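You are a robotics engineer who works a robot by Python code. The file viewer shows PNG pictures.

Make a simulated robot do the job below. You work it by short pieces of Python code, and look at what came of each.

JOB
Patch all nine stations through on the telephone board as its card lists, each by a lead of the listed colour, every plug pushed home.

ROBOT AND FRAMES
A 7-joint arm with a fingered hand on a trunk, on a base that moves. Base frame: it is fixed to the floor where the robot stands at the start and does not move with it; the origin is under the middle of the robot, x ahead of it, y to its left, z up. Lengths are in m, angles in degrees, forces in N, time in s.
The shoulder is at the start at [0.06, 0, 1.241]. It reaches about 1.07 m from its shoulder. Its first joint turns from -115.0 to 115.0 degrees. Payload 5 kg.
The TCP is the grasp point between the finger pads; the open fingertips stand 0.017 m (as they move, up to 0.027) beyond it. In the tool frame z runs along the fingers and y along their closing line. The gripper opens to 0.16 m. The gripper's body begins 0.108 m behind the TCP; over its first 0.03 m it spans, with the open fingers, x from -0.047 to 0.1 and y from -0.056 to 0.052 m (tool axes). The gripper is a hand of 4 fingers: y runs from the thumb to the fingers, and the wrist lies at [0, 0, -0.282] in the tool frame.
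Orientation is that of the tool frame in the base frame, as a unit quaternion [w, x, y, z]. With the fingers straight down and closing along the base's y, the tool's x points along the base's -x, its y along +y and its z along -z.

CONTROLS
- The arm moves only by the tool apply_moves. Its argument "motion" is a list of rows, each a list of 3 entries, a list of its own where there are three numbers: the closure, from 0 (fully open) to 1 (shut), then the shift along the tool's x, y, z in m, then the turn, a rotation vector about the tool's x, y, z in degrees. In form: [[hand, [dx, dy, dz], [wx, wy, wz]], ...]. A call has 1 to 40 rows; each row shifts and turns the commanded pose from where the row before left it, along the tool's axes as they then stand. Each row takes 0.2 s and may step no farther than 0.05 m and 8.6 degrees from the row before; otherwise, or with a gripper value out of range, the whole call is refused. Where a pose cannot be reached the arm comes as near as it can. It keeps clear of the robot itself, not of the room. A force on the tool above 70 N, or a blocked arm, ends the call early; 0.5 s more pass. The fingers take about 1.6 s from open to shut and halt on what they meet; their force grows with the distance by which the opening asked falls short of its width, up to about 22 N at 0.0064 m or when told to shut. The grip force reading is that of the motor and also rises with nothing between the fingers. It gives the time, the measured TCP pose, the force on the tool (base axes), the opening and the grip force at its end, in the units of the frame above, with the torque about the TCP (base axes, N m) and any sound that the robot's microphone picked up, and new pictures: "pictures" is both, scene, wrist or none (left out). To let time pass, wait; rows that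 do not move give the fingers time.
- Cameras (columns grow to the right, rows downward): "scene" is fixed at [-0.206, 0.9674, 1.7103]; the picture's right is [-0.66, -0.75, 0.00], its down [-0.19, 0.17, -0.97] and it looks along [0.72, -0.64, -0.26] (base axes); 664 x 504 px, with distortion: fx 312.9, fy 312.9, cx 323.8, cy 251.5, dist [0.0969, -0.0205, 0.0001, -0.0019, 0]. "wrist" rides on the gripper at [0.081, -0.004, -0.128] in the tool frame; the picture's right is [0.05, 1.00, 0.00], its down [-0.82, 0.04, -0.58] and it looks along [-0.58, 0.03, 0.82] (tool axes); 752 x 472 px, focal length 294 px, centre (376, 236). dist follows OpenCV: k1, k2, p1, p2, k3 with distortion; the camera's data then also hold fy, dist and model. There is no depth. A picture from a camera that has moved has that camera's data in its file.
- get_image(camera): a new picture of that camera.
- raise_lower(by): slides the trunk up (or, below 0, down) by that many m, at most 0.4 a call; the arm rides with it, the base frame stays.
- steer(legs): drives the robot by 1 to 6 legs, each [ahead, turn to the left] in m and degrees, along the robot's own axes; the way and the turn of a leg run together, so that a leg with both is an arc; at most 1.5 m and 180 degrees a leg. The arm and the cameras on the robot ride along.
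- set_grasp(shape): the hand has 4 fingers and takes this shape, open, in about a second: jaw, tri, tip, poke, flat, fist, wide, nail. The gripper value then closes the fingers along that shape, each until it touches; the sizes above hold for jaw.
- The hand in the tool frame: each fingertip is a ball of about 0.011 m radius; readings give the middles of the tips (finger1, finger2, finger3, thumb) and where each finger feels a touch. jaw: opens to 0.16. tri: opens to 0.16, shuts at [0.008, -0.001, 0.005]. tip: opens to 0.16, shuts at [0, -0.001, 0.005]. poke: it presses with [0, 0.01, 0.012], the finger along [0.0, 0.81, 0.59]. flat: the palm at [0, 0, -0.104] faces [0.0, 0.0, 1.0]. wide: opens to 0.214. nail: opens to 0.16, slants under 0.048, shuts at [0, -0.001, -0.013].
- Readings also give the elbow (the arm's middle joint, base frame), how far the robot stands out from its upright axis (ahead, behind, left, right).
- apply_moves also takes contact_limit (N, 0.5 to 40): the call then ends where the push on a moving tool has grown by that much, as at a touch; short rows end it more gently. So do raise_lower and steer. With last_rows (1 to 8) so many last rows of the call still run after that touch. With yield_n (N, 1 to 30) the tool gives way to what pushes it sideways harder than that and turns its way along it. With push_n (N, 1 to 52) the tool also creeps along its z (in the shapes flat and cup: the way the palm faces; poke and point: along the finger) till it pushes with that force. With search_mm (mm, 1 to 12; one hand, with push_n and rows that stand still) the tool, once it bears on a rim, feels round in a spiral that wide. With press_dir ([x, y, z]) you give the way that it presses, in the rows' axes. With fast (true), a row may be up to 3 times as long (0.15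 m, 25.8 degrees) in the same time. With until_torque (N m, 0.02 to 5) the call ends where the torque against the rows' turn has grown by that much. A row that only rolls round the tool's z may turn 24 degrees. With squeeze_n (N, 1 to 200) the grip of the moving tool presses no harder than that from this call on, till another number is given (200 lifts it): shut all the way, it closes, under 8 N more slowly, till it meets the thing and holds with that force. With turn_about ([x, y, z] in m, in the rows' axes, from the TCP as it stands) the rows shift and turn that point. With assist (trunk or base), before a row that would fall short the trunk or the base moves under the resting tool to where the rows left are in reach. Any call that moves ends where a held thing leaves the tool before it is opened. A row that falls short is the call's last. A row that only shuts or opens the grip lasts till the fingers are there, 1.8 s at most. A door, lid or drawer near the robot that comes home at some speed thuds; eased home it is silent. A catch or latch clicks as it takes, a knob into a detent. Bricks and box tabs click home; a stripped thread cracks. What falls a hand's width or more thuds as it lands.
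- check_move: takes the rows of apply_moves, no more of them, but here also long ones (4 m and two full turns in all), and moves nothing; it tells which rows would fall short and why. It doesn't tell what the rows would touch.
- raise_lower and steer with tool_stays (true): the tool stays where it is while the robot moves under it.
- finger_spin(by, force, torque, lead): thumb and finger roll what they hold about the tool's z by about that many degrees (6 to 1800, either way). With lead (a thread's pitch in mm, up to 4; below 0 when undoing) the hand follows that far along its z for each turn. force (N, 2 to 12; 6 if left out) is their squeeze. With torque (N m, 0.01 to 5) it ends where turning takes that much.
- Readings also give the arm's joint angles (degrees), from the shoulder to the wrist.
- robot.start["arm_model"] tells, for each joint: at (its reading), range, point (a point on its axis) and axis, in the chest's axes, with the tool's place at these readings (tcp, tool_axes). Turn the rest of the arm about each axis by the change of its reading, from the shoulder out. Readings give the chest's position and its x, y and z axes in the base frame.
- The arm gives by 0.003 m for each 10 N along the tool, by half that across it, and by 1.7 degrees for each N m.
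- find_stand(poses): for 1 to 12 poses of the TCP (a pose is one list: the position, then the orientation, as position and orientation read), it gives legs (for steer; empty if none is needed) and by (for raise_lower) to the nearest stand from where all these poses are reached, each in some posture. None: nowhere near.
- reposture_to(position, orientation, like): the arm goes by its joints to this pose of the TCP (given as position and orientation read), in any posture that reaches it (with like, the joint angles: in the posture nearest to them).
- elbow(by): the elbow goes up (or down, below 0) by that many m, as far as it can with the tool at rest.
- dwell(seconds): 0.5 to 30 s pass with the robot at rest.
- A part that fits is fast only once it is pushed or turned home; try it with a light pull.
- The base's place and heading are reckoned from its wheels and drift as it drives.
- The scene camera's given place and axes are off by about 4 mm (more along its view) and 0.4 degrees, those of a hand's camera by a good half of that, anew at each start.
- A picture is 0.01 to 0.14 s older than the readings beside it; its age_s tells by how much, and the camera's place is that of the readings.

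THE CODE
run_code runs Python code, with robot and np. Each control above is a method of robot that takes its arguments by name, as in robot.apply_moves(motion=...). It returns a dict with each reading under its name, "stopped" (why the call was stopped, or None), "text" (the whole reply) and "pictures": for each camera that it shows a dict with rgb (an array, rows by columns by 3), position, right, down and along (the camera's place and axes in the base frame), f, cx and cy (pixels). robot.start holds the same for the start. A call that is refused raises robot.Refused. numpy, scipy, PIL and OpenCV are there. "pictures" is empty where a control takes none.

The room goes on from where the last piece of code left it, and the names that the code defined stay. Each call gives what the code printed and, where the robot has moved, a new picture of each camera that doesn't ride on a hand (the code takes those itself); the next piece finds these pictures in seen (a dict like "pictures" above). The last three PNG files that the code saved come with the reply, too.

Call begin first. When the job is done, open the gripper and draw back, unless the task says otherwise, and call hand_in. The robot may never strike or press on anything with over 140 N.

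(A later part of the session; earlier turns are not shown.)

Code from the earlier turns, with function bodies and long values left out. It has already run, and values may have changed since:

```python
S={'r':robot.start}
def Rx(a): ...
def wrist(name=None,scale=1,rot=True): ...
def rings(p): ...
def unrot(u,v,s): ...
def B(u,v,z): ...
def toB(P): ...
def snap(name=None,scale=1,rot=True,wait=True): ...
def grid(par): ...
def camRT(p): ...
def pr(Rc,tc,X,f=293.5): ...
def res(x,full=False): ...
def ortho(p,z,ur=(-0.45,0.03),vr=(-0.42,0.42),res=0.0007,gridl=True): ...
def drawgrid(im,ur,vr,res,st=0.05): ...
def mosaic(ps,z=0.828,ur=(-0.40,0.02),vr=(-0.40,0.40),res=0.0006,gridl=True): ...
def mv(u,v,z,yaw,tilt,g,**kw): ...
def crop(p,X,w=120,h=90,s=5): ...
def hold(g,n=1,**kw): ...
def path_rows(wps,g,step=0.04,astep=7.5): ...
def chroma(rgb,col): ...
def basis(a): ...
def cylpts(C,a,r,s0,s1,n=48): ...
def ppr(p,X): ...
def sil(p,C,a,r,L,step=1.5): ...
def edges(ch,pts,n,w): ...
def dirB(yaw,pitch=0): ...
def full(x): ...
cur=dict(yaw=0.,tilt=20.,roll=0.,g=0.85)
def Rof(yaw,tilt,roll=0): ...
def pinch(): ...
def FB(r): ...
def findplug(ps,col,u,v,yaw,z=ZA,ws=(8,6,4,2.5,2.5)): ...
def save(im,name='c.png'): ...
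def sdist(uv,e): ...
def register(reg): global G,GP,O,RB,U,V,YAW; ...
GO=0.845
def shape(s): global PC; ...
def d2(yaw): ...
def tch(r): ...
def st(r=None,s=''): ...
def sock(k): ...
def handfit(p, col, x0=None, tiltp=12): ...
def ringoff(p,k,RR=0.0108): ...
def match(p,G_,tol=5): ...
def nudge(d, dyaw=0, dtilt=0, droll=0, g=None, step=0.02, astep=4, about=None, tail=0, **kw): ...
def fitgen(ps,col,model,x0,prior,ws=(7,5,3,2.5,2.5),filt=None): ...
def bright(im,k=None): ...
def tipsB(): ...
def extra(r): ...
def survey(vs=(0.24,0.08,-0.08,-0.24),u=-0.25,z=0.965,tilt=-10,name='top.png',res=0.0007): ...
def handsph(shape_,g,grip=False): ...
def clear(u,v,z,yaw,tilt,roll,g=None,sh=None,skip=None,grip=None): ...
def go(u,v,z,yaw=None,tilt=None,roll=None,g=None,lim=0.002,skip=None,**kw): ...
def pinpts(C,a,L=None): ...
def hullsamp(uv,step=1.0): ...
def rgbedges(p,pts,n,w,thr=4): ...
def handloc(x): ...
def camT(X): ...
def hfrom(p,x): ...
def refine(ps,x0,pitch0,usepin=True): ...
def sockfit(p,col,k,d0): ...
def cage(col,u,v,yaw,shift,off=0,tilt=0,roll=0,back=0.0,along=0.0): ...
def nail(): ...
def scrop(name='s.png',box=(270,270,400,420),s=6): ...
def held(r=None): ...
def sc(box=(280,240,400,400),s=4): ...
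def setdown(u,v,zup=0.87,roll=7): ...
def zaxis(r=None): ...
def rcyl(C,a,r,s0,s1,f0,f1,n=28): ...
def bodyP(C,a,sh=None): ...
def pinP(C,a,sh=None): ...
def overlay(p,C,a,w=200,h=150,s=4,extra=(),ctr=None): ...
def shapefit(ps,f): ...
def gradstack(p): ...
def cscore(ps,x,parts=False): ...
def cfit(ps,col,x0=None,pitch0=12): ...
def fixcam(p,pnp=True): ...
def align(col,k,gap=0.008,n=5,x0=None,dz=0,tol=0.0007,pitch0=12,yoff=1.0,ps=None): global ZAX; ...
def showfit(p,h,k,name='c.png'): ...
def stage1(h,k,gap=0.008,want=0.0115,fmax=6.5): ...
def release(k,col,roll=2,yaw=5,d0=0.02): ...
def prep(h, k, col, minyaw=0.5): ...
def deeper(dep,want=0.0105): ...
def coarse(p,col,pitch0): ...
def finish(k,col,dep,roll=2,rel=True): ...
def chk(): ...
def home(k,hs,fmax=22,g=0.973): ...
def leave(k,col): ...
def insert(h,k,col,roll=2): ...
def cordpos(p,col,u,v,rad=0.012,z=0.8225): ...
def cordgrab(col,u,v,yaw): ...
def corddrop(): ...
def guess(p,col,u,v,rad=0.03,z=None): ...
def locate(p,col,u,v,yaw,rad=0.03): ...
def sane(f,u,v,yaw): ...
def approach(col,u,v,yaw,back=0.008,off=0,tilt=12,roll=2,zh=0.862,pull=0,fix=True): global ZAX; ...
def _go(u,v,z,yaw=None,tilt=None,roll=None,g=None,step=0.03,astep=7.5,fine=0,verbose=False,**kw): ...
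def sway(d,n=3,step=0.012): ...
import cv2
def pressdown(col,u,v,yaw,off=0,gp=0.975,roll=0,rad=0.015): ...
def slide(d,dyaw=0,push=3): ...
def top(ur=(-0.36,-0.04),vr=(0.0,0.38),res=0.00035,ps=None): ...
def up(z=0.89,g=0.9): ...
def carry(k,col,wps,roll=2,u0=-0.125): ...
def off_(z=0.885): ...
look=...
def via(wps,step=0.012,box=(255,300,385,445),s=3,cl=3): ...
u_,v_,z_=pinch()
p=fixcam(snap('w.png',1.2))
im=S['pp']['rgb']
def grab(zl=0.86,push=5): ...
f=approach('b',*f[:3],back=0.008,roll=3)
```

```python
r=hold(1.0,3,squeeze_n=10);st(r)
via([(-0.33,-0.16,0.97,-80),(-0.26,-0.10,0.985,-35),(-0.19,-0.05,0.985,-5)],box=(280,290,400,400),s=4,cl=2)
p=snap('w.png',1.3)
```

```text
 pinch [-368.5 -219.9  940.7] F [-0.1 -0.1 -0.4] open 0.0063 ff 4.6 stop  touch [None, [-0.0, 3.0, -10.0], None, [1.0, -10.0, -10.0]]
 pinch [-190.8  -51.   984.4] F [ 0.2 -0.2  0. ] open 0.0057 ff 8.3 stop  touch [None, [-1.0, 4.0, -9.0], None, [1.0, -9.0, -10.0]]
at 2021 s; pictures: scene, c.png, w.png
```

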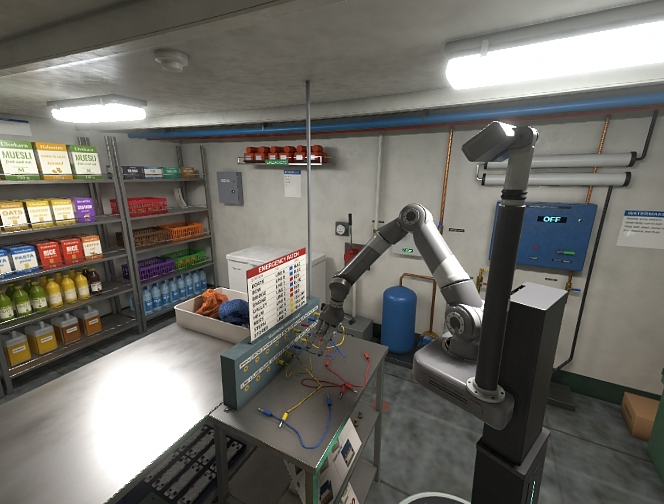

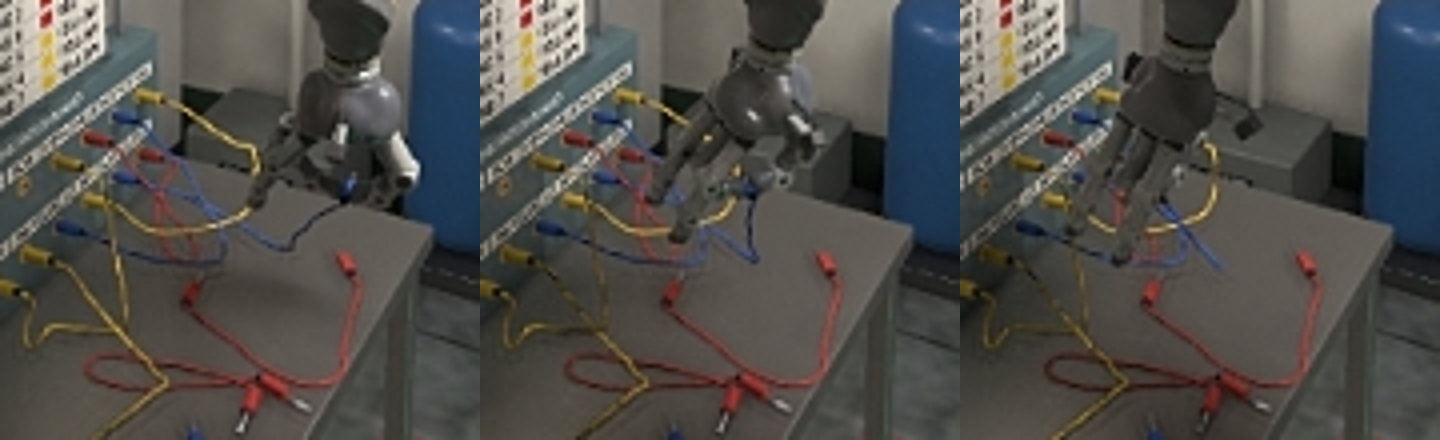

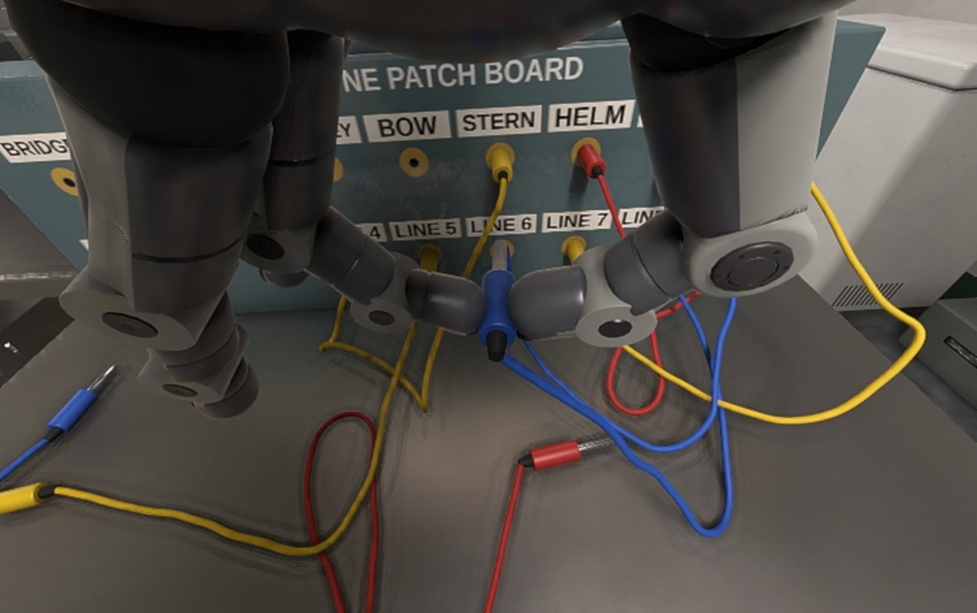

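```python
p,h=carry(('T',5),'b',[],roll=2,u0=-0.115)
save(sc((265,300,385,420),6),'d.png')
```

```text
pinch [-81.    0.8 968. ] F [-0.4 -0.5 -1. ] open 0.0048 ff 3.9 stop  touch [None, [-0.0, 2.0, -9.0], None, [1.0, -9.0, -10.0]]
fit [ 5.4 -3.2 -4.6 -1.1 12.6] [0.4  0.37 0.3  0.63 0.51] rings 9 err [21.1  1.5  4.2] yaw -1.2 pitch -0.4
fit [ 5.5 -3.2 -4.6 -1.1 12.6] [0.37 0.39 0.3  0.58 0.45] rings 3 err [0.4 1.1 1. ] yaw 0.1 pitch -0.4
fit [ 5.1 -3.4 -5.1 -0.8 12.9] [0.36 0.38 0.3  0.57 0.42] rings 5 err [-0.  -0.8 -0.9] yaw 0.4 pitch -0.8
fit [ 5.1 -3.4 -5.2 -0.7 12.9] [0.33 0.4  0.28 0.55 0.35] rings 4 err [ 0.9 -0.3  0.2] yaw 0.4 pitch -0.7
 pinch [-60.5   0.6 972.3] F [ 0.1  0.  -0.3] open 0.0055 ff 5.1 stop  touch [None, [1.0, 4.0, -9.0], None, [1.0, -9.0, -9.0]]
at 2032 s; pictures: scene, w.png, c.png, d.png
```

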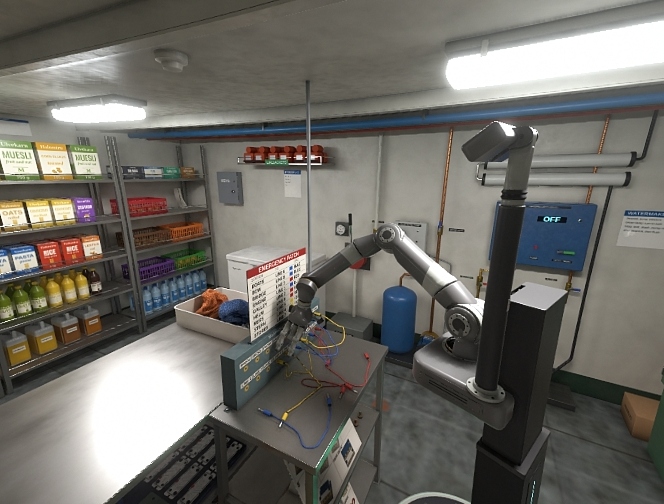

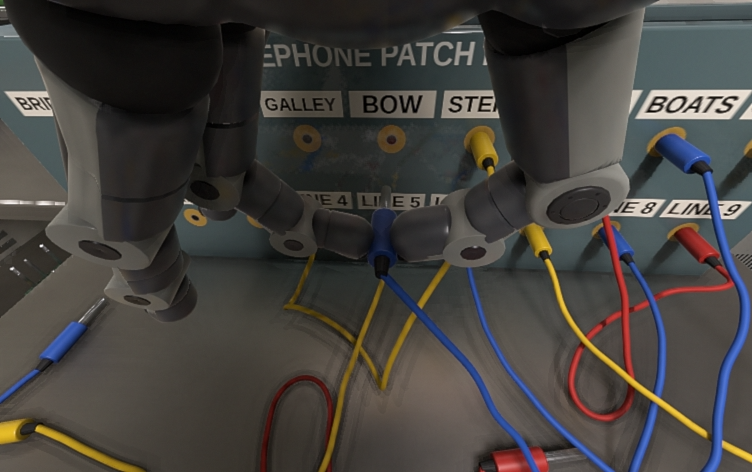

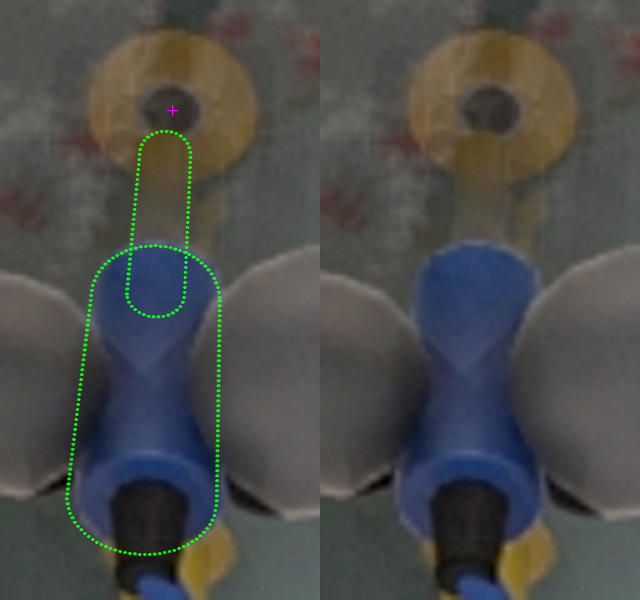

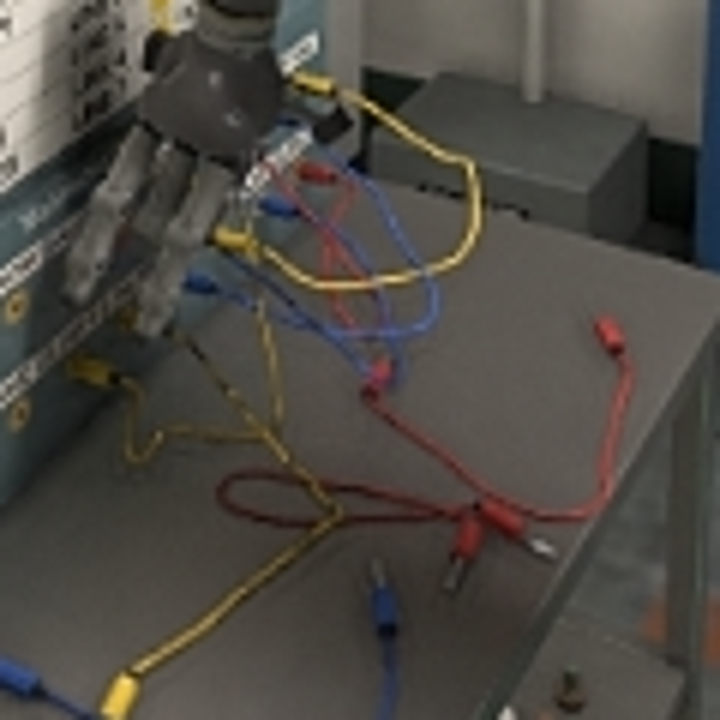

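```python
ok=insert(h,('T',5),'b',roll=2);print(ok)
```

```text
-0.1:-0.1,0.3,-0.4 | 1.4:0.2,0.0,-0.3 | 3.5:-0.1,-0.0,-0.2 | 6.3:-0.1,-0.2,-0.3 | 7.7:0.1,-0.1,0.1 | 8.7:1.9,0.6,-0.3 | 9.8:3.2,0.4,-0.3 | 11.3:4.7,0.5,0.0
stage1 depth 11.3 f3 -11.0 pinch [-40.4   1.6 974.3] F [-4.7  0.5  0. ] open 0.0048 ff 9.6 stop  touch [None, [-3.0, 3.0, -4.0], [-40.0, 94.0, 6.0], [-3.0, -10.0, -5.0]]
standing [19.5  1.9] 0.21 98 e [-0.3 -3.1  0.5] rings 8
 pinch [-60.8  -0.4 963.6] F [-0.1  0.  -0.4] open 0.0193 ff 0.1 stop  touch []
-59.1:4 | -57.1:6 | -56.4:8 | -53.7:8 | -53.3:8 | -51.8:9 | -50.9:11 | -48.1:13 | -43.2:10 | -42.0:10 | -41.8:9 | -38.4:10 snap | -37.8:12 | -37.5:15
f3 -15.2 pinch [-37.5  -1.2 963.6] F [-14.7   1.7  -0.1] open 0.0057 ff 3.8 stop  touch [None, [-5.0, 8.0, -11.0], None, [-5.0, -6.0, -12.0]]
('T', 5) seat gap mm [0.4 0.9] 0.18 86
True
at 2067 s; pictures: scene, c.png
```

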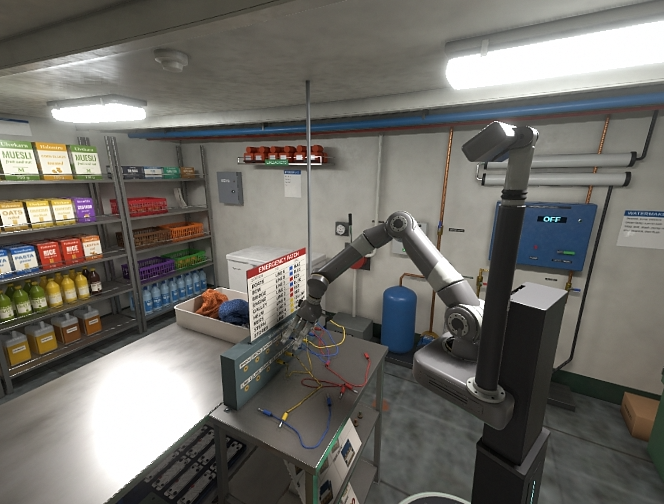

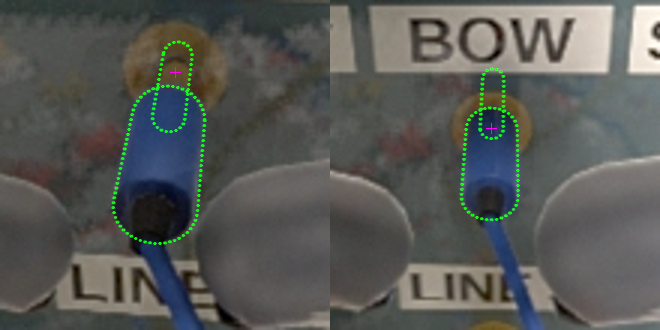

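```python
go(-0.2,0.0,1.0,0,0,0)
sv=look(vs=(-0.2,-0.06,0.08),vr=(-0.33,0.25),res=0.00045,u=-0.265)
```

```text
at 2072 s; pictures: scene, top.png
```

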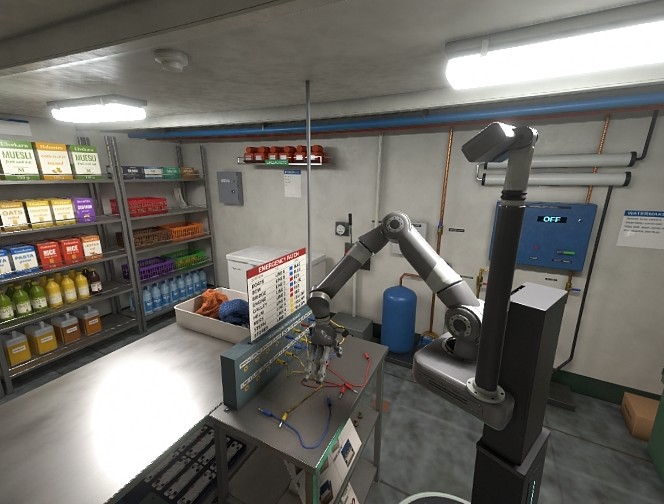

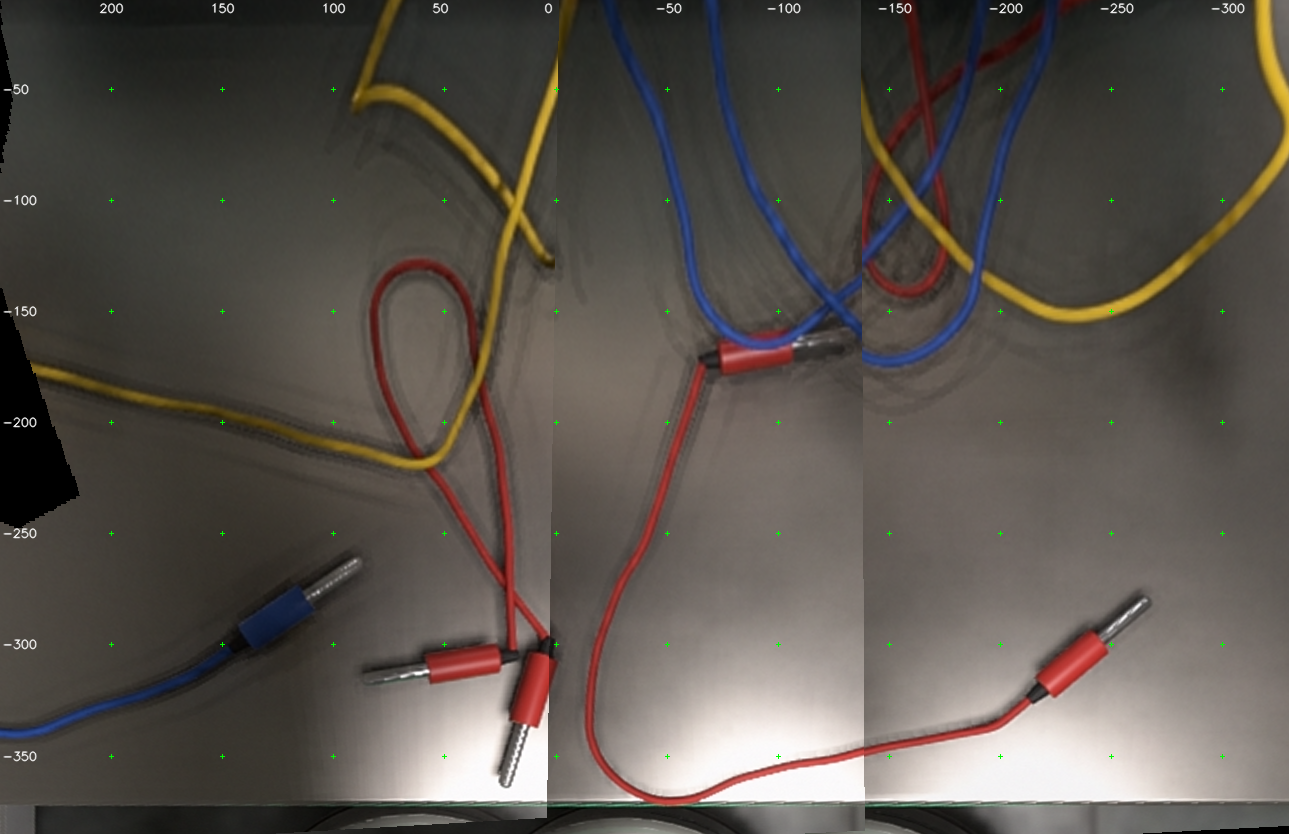

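```python
nail()
go(-0.26,-0.05,0.97,-197,0,0,g=0.9)
cordgrab('r',-0.218,-0.051,-197)
r=go(-0.30,-0.075,0.845,step=0.008,contact_limit=3);st(r)
corddrop()
go(-0.27,-0.08,0.95,g=0.1)
p=top(ur=(-0.39,-0.1),vr=(-0.3,0.12),res=0.0004)
```

```text
cord -0.2182 -0.0509 -198.2
 pinch [-219.8  -51.8  832.3] F [-0.3 -1.1  4. ] open 0.0002 ff 6.1 stop  touch [[30.0, 117.0, 1.0], None, [-29.0, 116.0, 2.0], None]
 pinch [-298.2  -75.6  846.3] F [-0.2  0.2  0.6] open 0.0002 ff 6.2 stop  touch []
at 2101 s; pictures: scene, top.png
```

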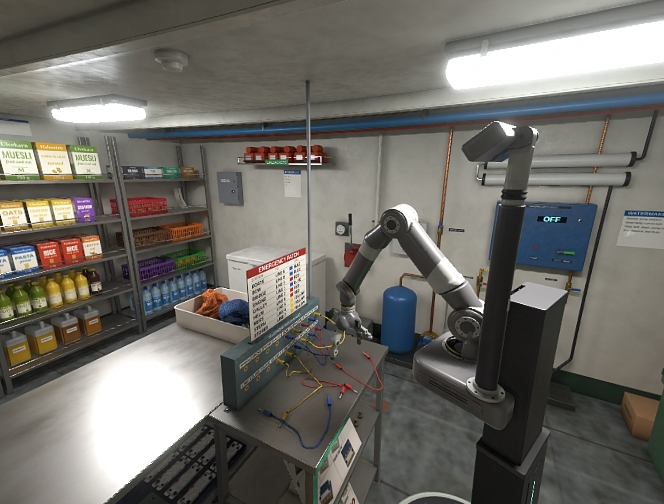

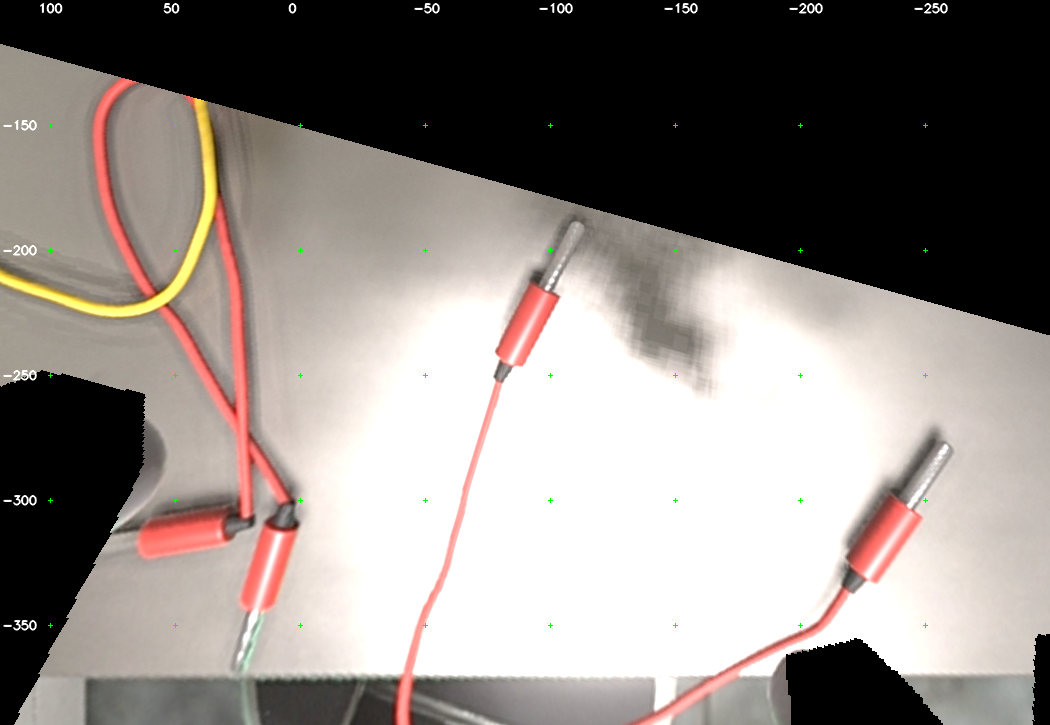

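```python
f=locate(p,'r',-0.231,-0.091,-28,0.02);print(f)
go(-0.27,-0.07,0.96,-28,12,3,g=GO)
f=approach('r',*f[:3],back=0.009,roll=3.5)
grab(0.865,push=5);hold(1.0,2,squeeze_n=10)
via([(-0.23,-0.04,0.905,-10),(-0.19,0.05,0.915,10),(-0.14,0.12,0.905,8)],box=(265,310,395,430),s=4,cl=2)
p=snap('w.png',1.2)
```

```text
(-0.22940835350910044, -0.09068792567952644, -27.191796349591304, 0.0932380310192622, 134.0)
seen [ -0.2283  -0.0907 -27.0409   0.1841 120.    ]
between tips [ 9.4 -2.3 -6.5 -0.2 13.2] [0.44 0.46 0.32 0.42 0.67]
shut pinch [-235.5  -84.5  833.2] F [0.5 2.8 6.4] open 0.0075 ff 4.8 stop  touch [[32.0, 113.0, 3.0], [-0.0, 4.0, -10.0], None, [1.0, -9.0, -11.0]]
shut pinch [-236.6  -85.9  832.8] F [0.4 1.2 6.4] open 0.0085 ff 5.2 stop  touch [[32.0, 115.0, 1.0], [-0.0, 4.0, -9.0], None, [4.0, -13.0, -8.0]]
shut pinch [-237.3  -85.   831.6] F [-0.9  1.   7.1] open 0.0083 ff 5.3 stop  touch [[32.0, 116.0, -0.0], [0.0, 4.0, -10.0], None, [5.0, -16.0, -7.0]]
lift pinch [-236.9  -86.   859.7] F [-0.1  0.5  0.3] open 0.0067 ff 3.1 stop  touch [None, [0.0, 4.0, -9.0], None, [1.0, -9.0, -10.0]]
 pinch [-139.4  119.8  903.8] F [-0.3 -0.3 -1. ] open 0.0055 ff 4.6 stop  touch [None, [0.0, 4.0, -9.0], None, [0.0, -10.0, -8.0]]
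at 2140 s; pictures: scene, c.png, w.png
```

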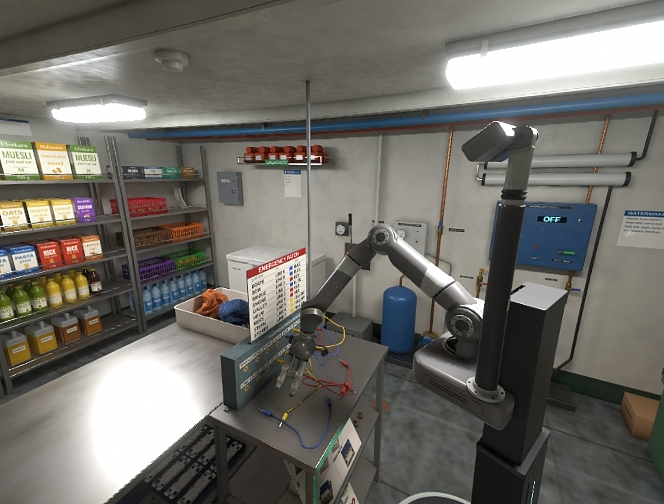

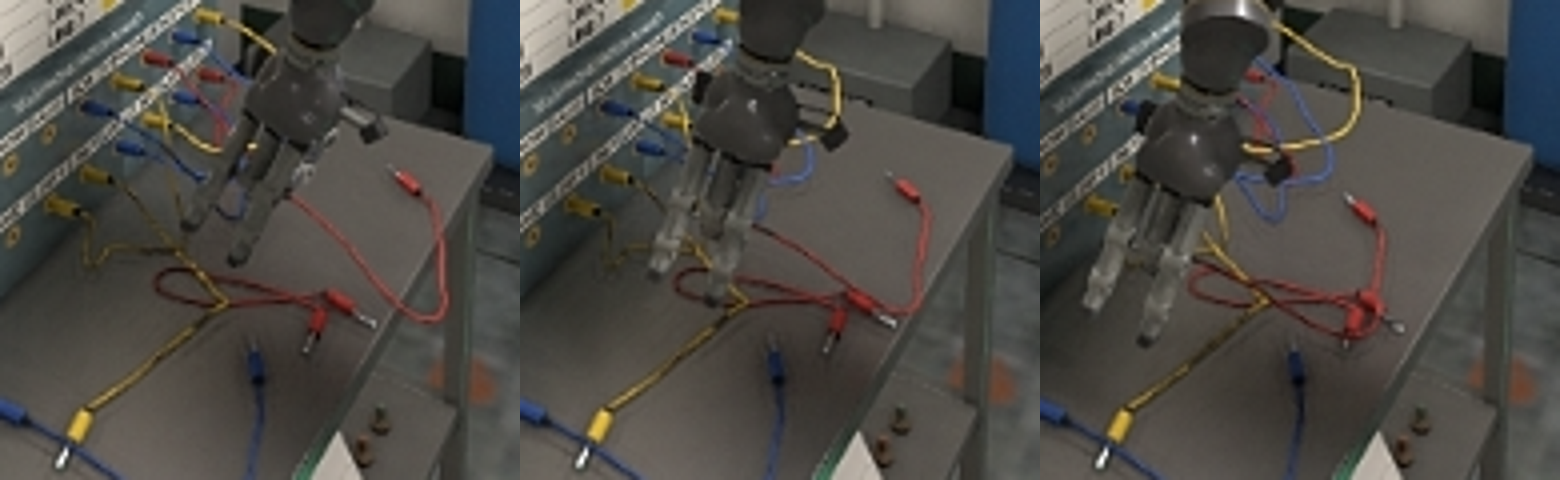

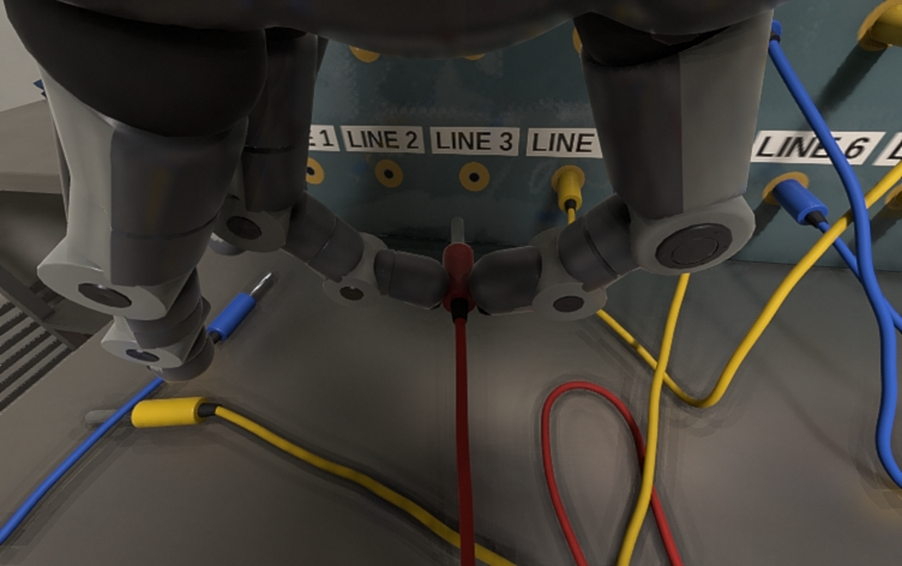

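```python
p,h=carry(('L',3),'r',[],roll=2,u0=-0.11)
```

```text
pinch [-80.8 130.2 885.8] F [ 0.1 -0.1  0.7] open 0.0055 ff 4.5 stop  touch [None, [0.0, 4.0, -9.0], None, [1.0, -10.0, -8.0]]
fit [ 9.2 -2.6 -5.1  1.4 12.3] [0.42 0.28 0.31 0.53 0.58] rings 4 err [16.5  0.8  0.6] yaw 1.3 pitch -0.2
fit [ 8.8 -2.5 -5.1  1.4 11.8] [0.41 0.3  0.31 0.56 0.57] rings 2 err [ 0.8 -0.7  1.2] yaw 0.0 pitch -0.1
fit [ 9.  -2.5 -5.1  1.4 11.9] [0.4  0.31 0.31 0.61 0.56] rings 2 err [-0.3 -0.1 -0.3] yaw 0.1 pitch -0.1
 pinch [-64.  131.4 887.1] F [0.6 0.2 0. ] open 0.0055 ff 4.8 stop  touch [None, [-0.0, 3.0, -10.0], None, [1.0, -10.0, -9.0]]
at 2148 s; pictures: scene, w.png, c.png
```

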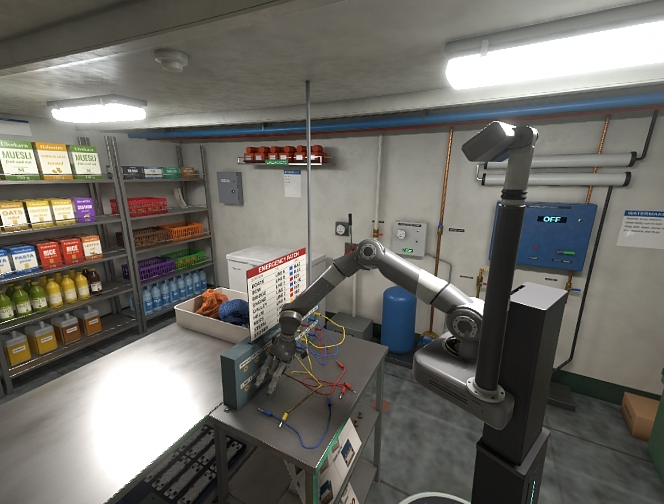

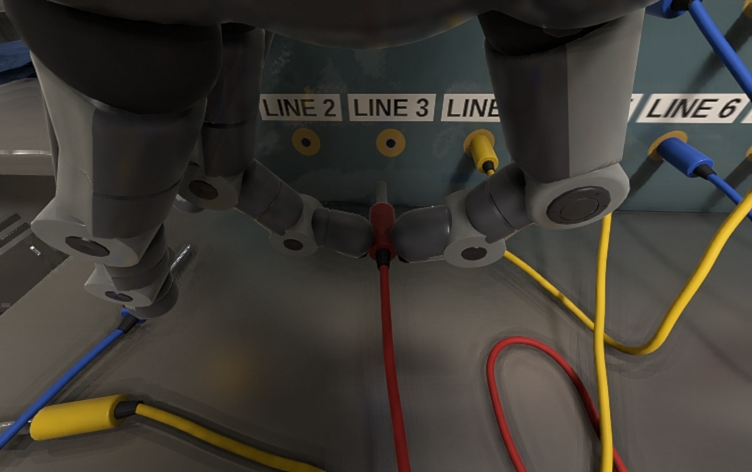

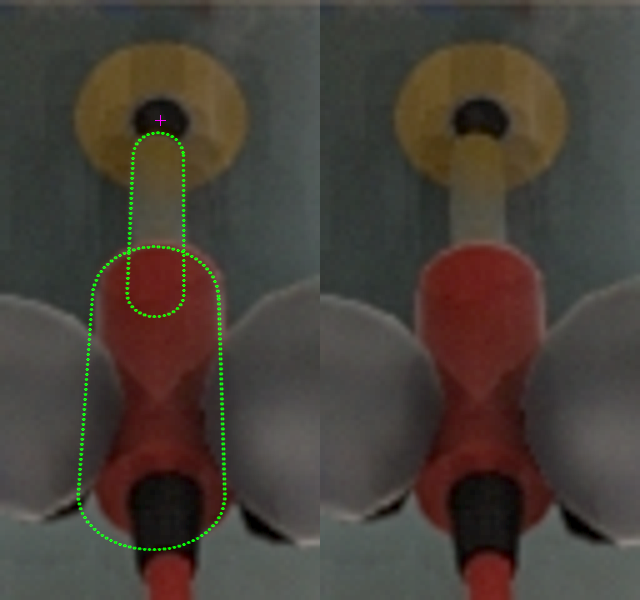

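```python
ok=insert(h,('L',3),'r',roll=2);print(ok)
if ok:
    go(-0.2,0.12,0.98,0,0,0)
    sv=look(vs=(0.2,0.06,-0.08),vr=(-0.22,0.36),res=0.00045,u=-0.265)
```

```text
err [ 0.3  0.7 -0.2]
0.1:0.0,-0.4,0.1 | 2.9:0.1,-0.0,-0.1 | 4.5:0.5,0.0,-0.3 | 5.7:-0.1,0.1,-0.1 | 6.9:0.9,0.2,-0.5 | 9.4:2.1,0.4,-0.3 | 9.8:5.3,1.3,-0.5 | 11.8:4.7,1.4,-0.5
stage1 depth 11.8 f3 -12.8 pinch [-43.9 133.  887.6] F [-4.7  1.4 -0.5] open 0.0053 ff 10.2 stop  touch [None, [-5.0, 3.0, -5.0], None, [1.0, -9.0, -8.0]]
standing [20.4  0.5] 0.39 121 e [-1.7  0.5 -2.5] rings 2
 pinch [-59.4 130.  880.9] F [-0.   0.2 -0.1] open 0.0191 ff 0.1 stop  touch []
-59.5:3 | -58.4:6 | -57.9:8 | -54.5:6 | -52.9:7 | -52.9:8 | -49.9:9 | -49.9:10 | -47.7:13 | -44.6:13 | -43.2:11 | -40.1:10 | -38.7:10 snap | -37.7:11 | -37.3:14
f3 -18.1 pinch [-37.3 131.2 877.8] F [-14.   -0.6   0.9] open 0.0041 ff 0.2 stop  touch [None, [-5.0, 7.0, -11.0], None, [-5.0, -6.0, -14.0]]
('L', 3) seat gap mm [0.6 1.4] 0.24 80
True
at 2189 s; pictures: scene, c.png, top.png
```

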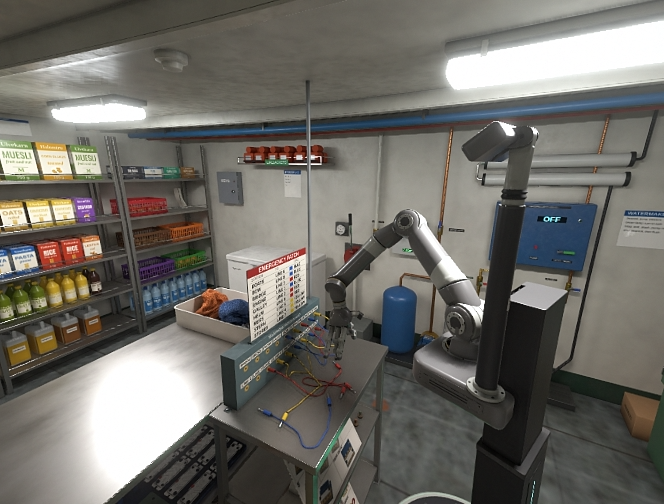

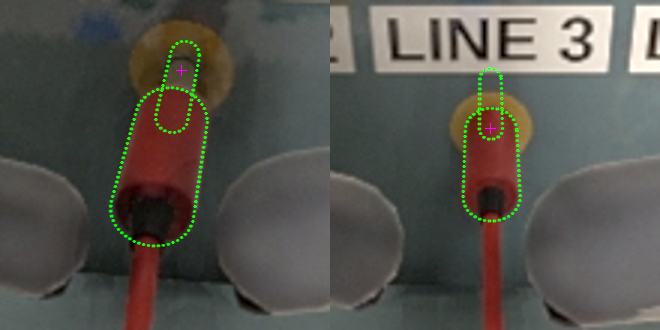

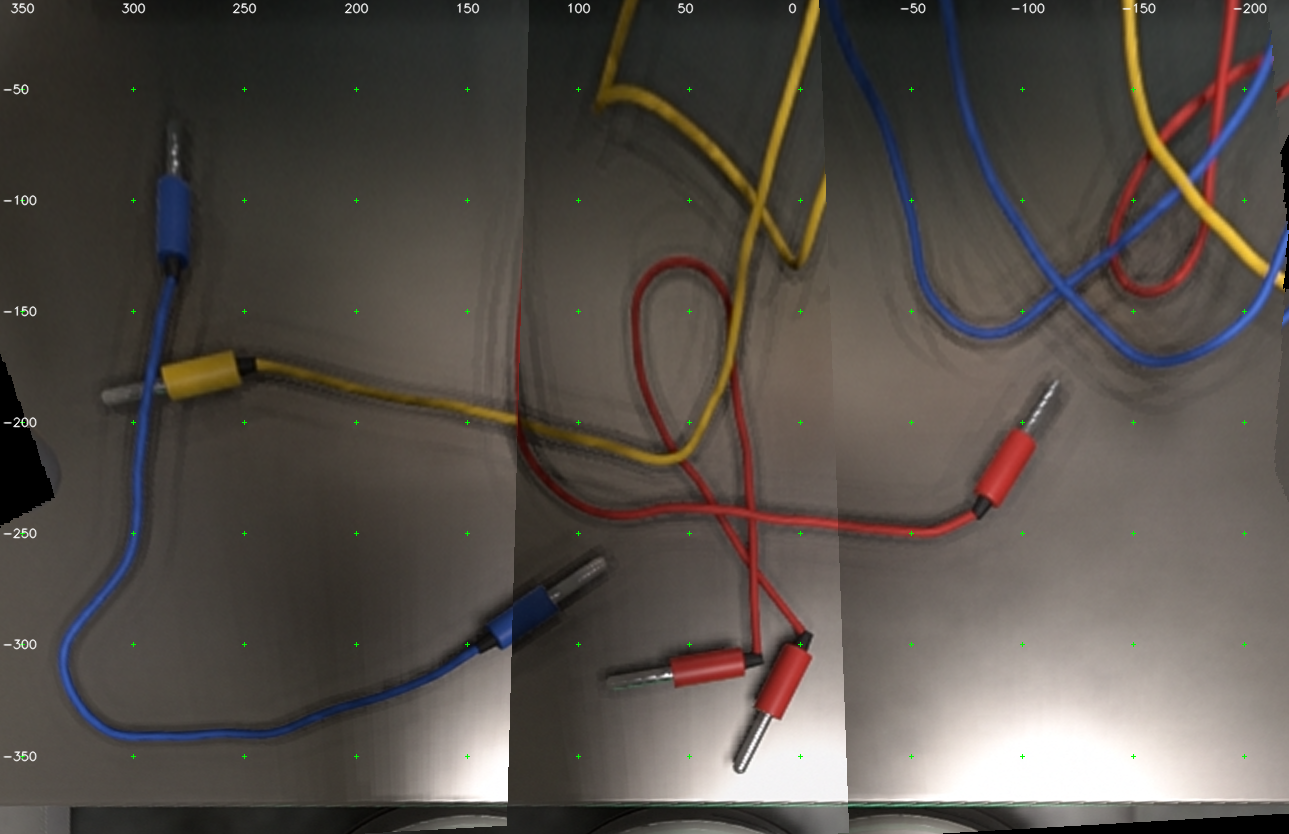

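```python
f=locate(sv[1],'r',-0.31,0.042,97,0.015);print(f)
go(-0.29,0.03,0.97,-120,0,0,g=GO);r=go(-0.3,0.035,0.93,-263,12,2);print(np.round(r['joint angles']))
f=approach('r',*f[:3],back=0.008,off=-360,roll=2)
p=S['pp'];save(bright(cv2.resize(p['rgb'][::-1,::-1].copy(),None,fx=1.3,fy=1.3)),'d.png')
```

```text
(-0.309898341805553, 0.042220414043479856, 99.68354785643979, 0.15141182013611854, 114.0)
[-31.  37. -18. 120.  30.  42. 123.]
seen [ -0.3111   0.0416  99.7641   0.0821 121.    ]
between tips [ 7.4 -2.  -6.4  0.  12.8] [0.48 0.44 0.27 0.59 0.65]
at 2203 s; pictures: scene, d.png
```

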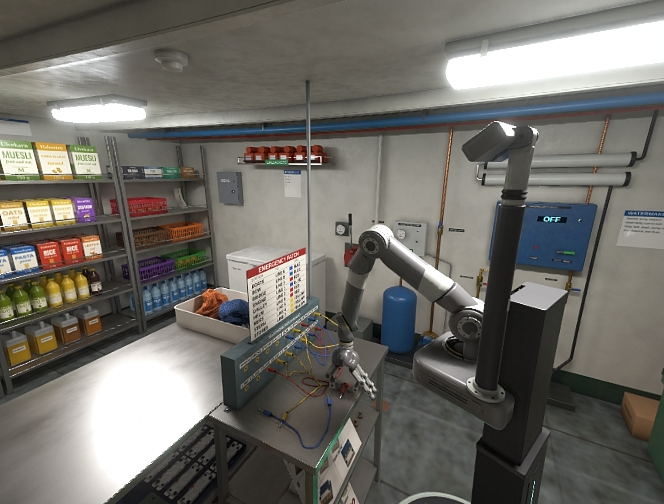

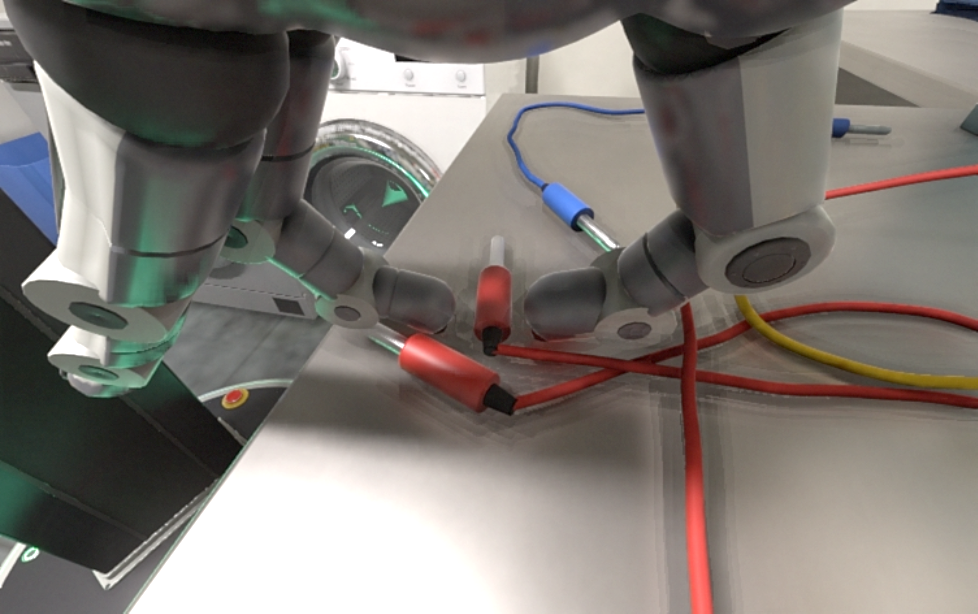

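```python
grab(0.865,push=5);hold(1.0,2,squeeze_n=10)
via([(-0.325,-0.02,0.875,-215),(-0.325,-0.10,0.875,-160),(-0.31,-0.19,0.88,-115),(-0.30,-0.27,0.885,-100)],box=(285,320,400,430),s=3,cl=2)
```

```text
shut pinch [-308.6   34.6  831.4] F [0.4 0.2 3.1] open 0.0099 ff 4.9 stop  touch [None, [1.0, 6.0, -9.0], None, [4.0, -10.0, -8.0]]
lift pinch [-310.3   36.3  862.5] F [-0.9 -0.1 -0.8] open 0.0076 ff 3.4 stop  touch [None, [1.0, 4.0, -9.0], None, [2.0, -9.0, -11.0]]
 pinch [-300.7 -270.1  884.2] F [-0.3 -0.8 -0.7] open 0.0048 ff 4.4 stop  touch [None, [-0.0, 4.0, -3.0], None, [2.0, -9.0, -3.0]]
at 2224 s; pictures: scene, c.png
```

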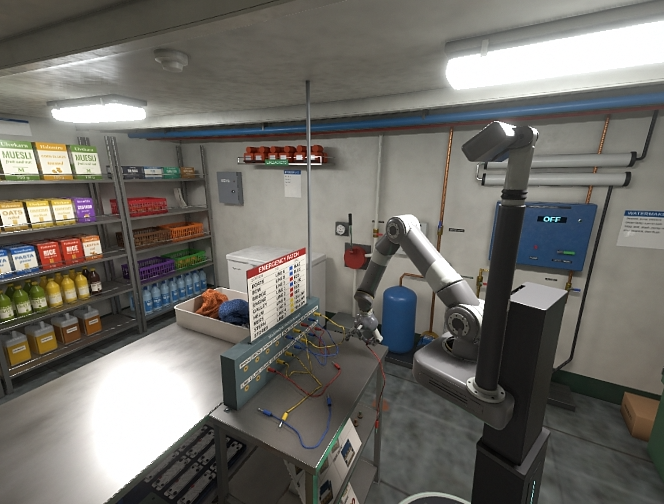

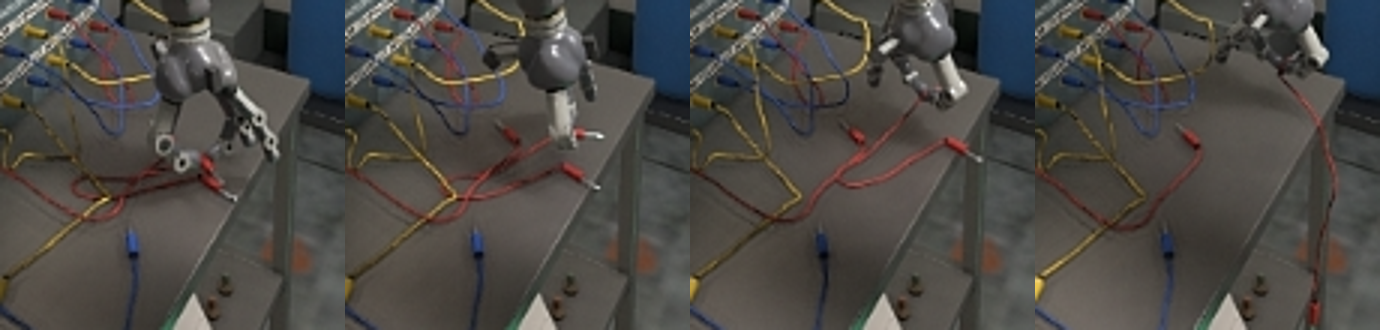

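```python
r=hold(1.0,2,squeeze_n=10);st(r)
p=snap('w.png',1.4);save(sc((320,310,420,450),6),'c.png')
```

```text
pinch [-300.6 -270.   884.4] F [-0.4 -0.1 -0.4] open 0.0048 ff 5.1 stop  touch [None, [-1.0, 4.0, -3.0], None, [1.0, -9.0, -3.0]]
at 2228 s; pictures: scene, w.png, c.png
```

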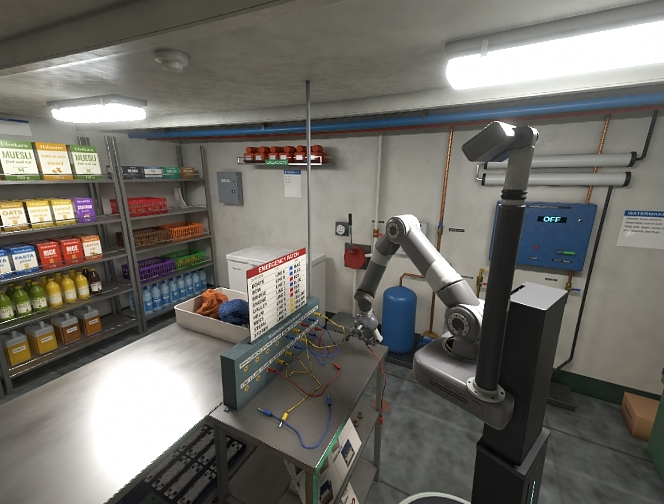

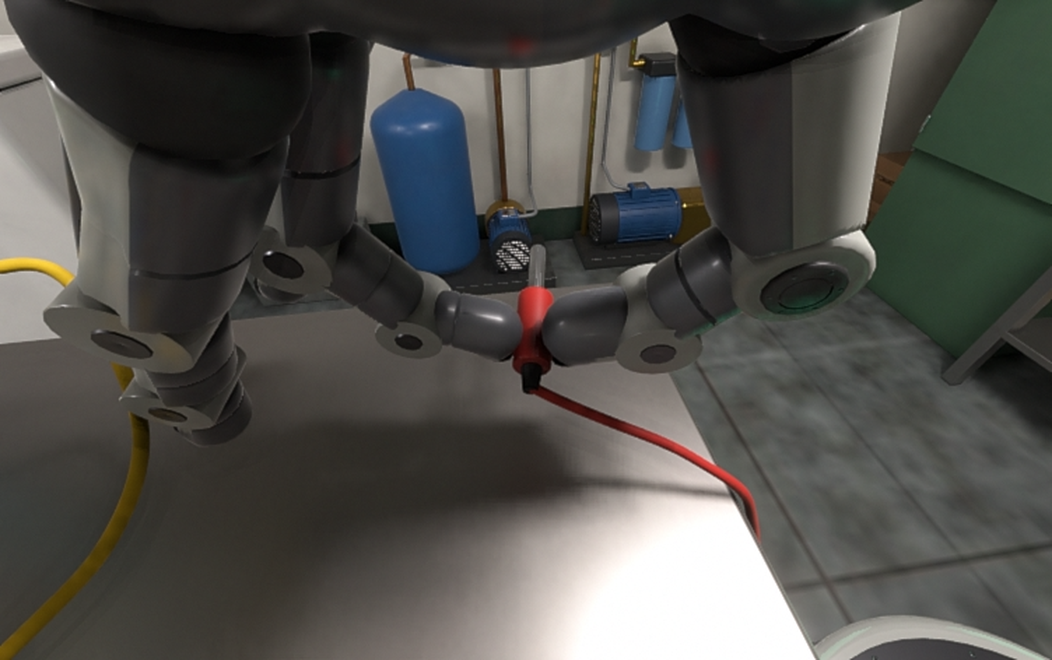

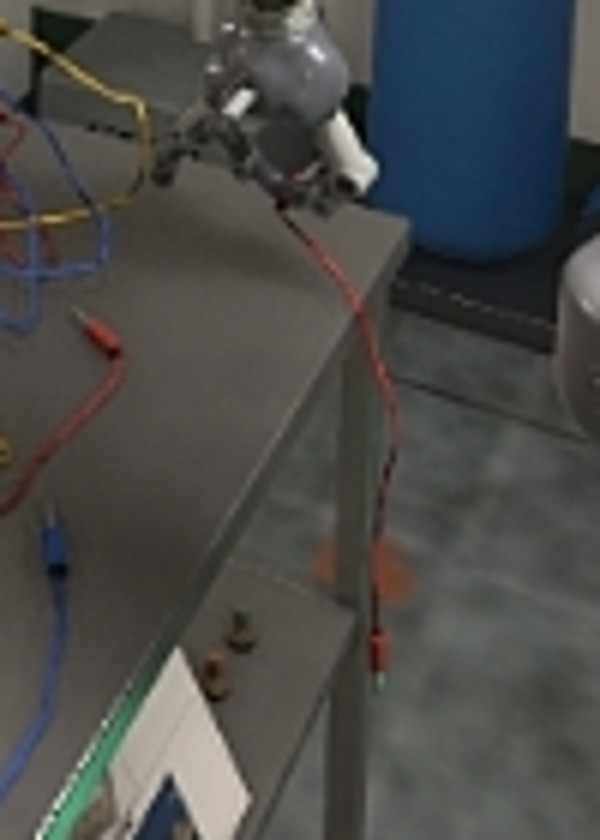

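```python
via([(-0.28,-0.23,0.95,-45),(-0.23,-0.19,1.04,-5),(-0.18,-0.15,1.11,10),(-0.15,-0.11,1.15,15)],box=(295,290,410,430),s=3,cl=1.8,step=0.008)
p=snap('w.png',1.2)
```

```text
pinch [-149.  -109.9 1150.5] F [-0.6  0.3  0. ] open 0.0028 ff 4.7 stop  touch [None, [1.0, 4.0, -2.0], None, [1.0, -9.0, -2.0]]
at 2247 s; pictures: scene, c.png, w.png
```

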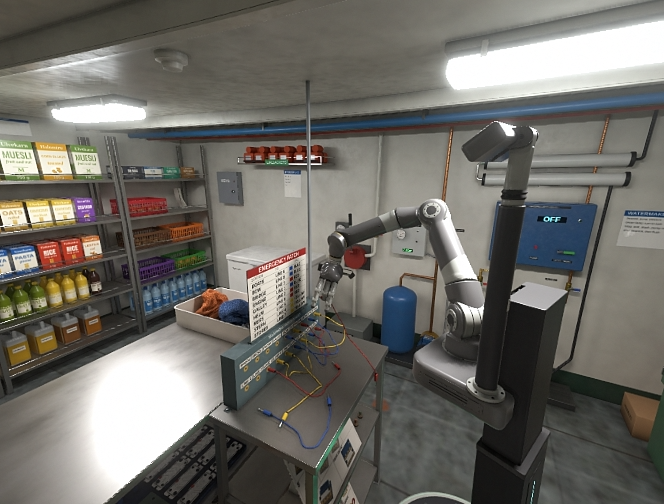

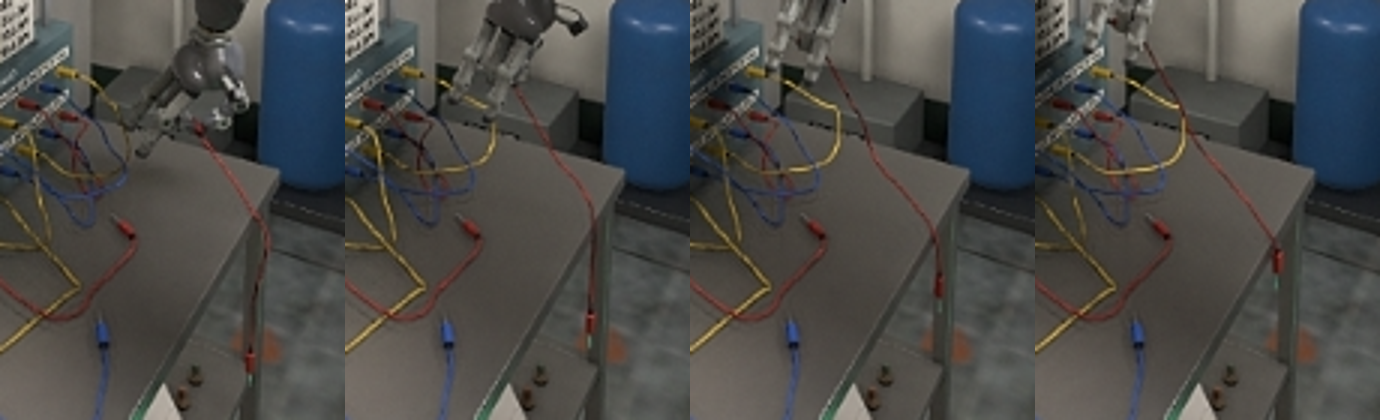

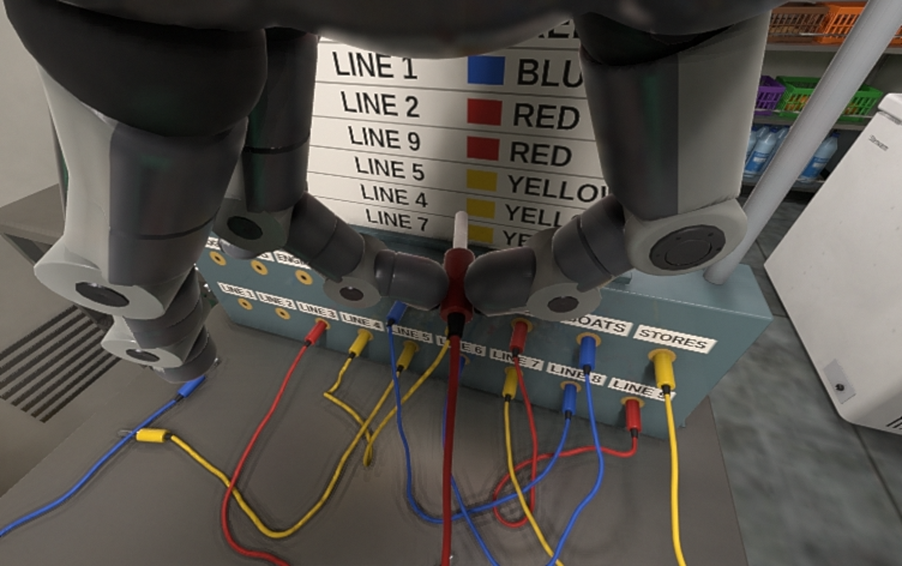

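```python
def held(r=None):
    r=r or S['r'];return r['finger_force']>2 and r['opening']<0.013 and (r['opening']>0.0025 or sum(t is not None for t in tch(r))>=2)
via([(-0.17,-0.10,1.19,15),(-0.17,-0.08,1.22,18),(-0.15,-0.04,1.22,22),(-0.14,0.02,1.18,25)],box=(295,290,410,430),s=3,cl=1.8,step=0.005)
p=snap('w.png',1.2)
```

```text
pinch [-142.1   18.9 1179. ] F [-0.4  0.4 -0.3] open 0.0028 ff 4.3 stop  touch [None, [1.0, 4.0, -2.0], None, [1.0, -9.0, -2.0]]
at 2259 s; pictures: scene, c.png, w.png
```

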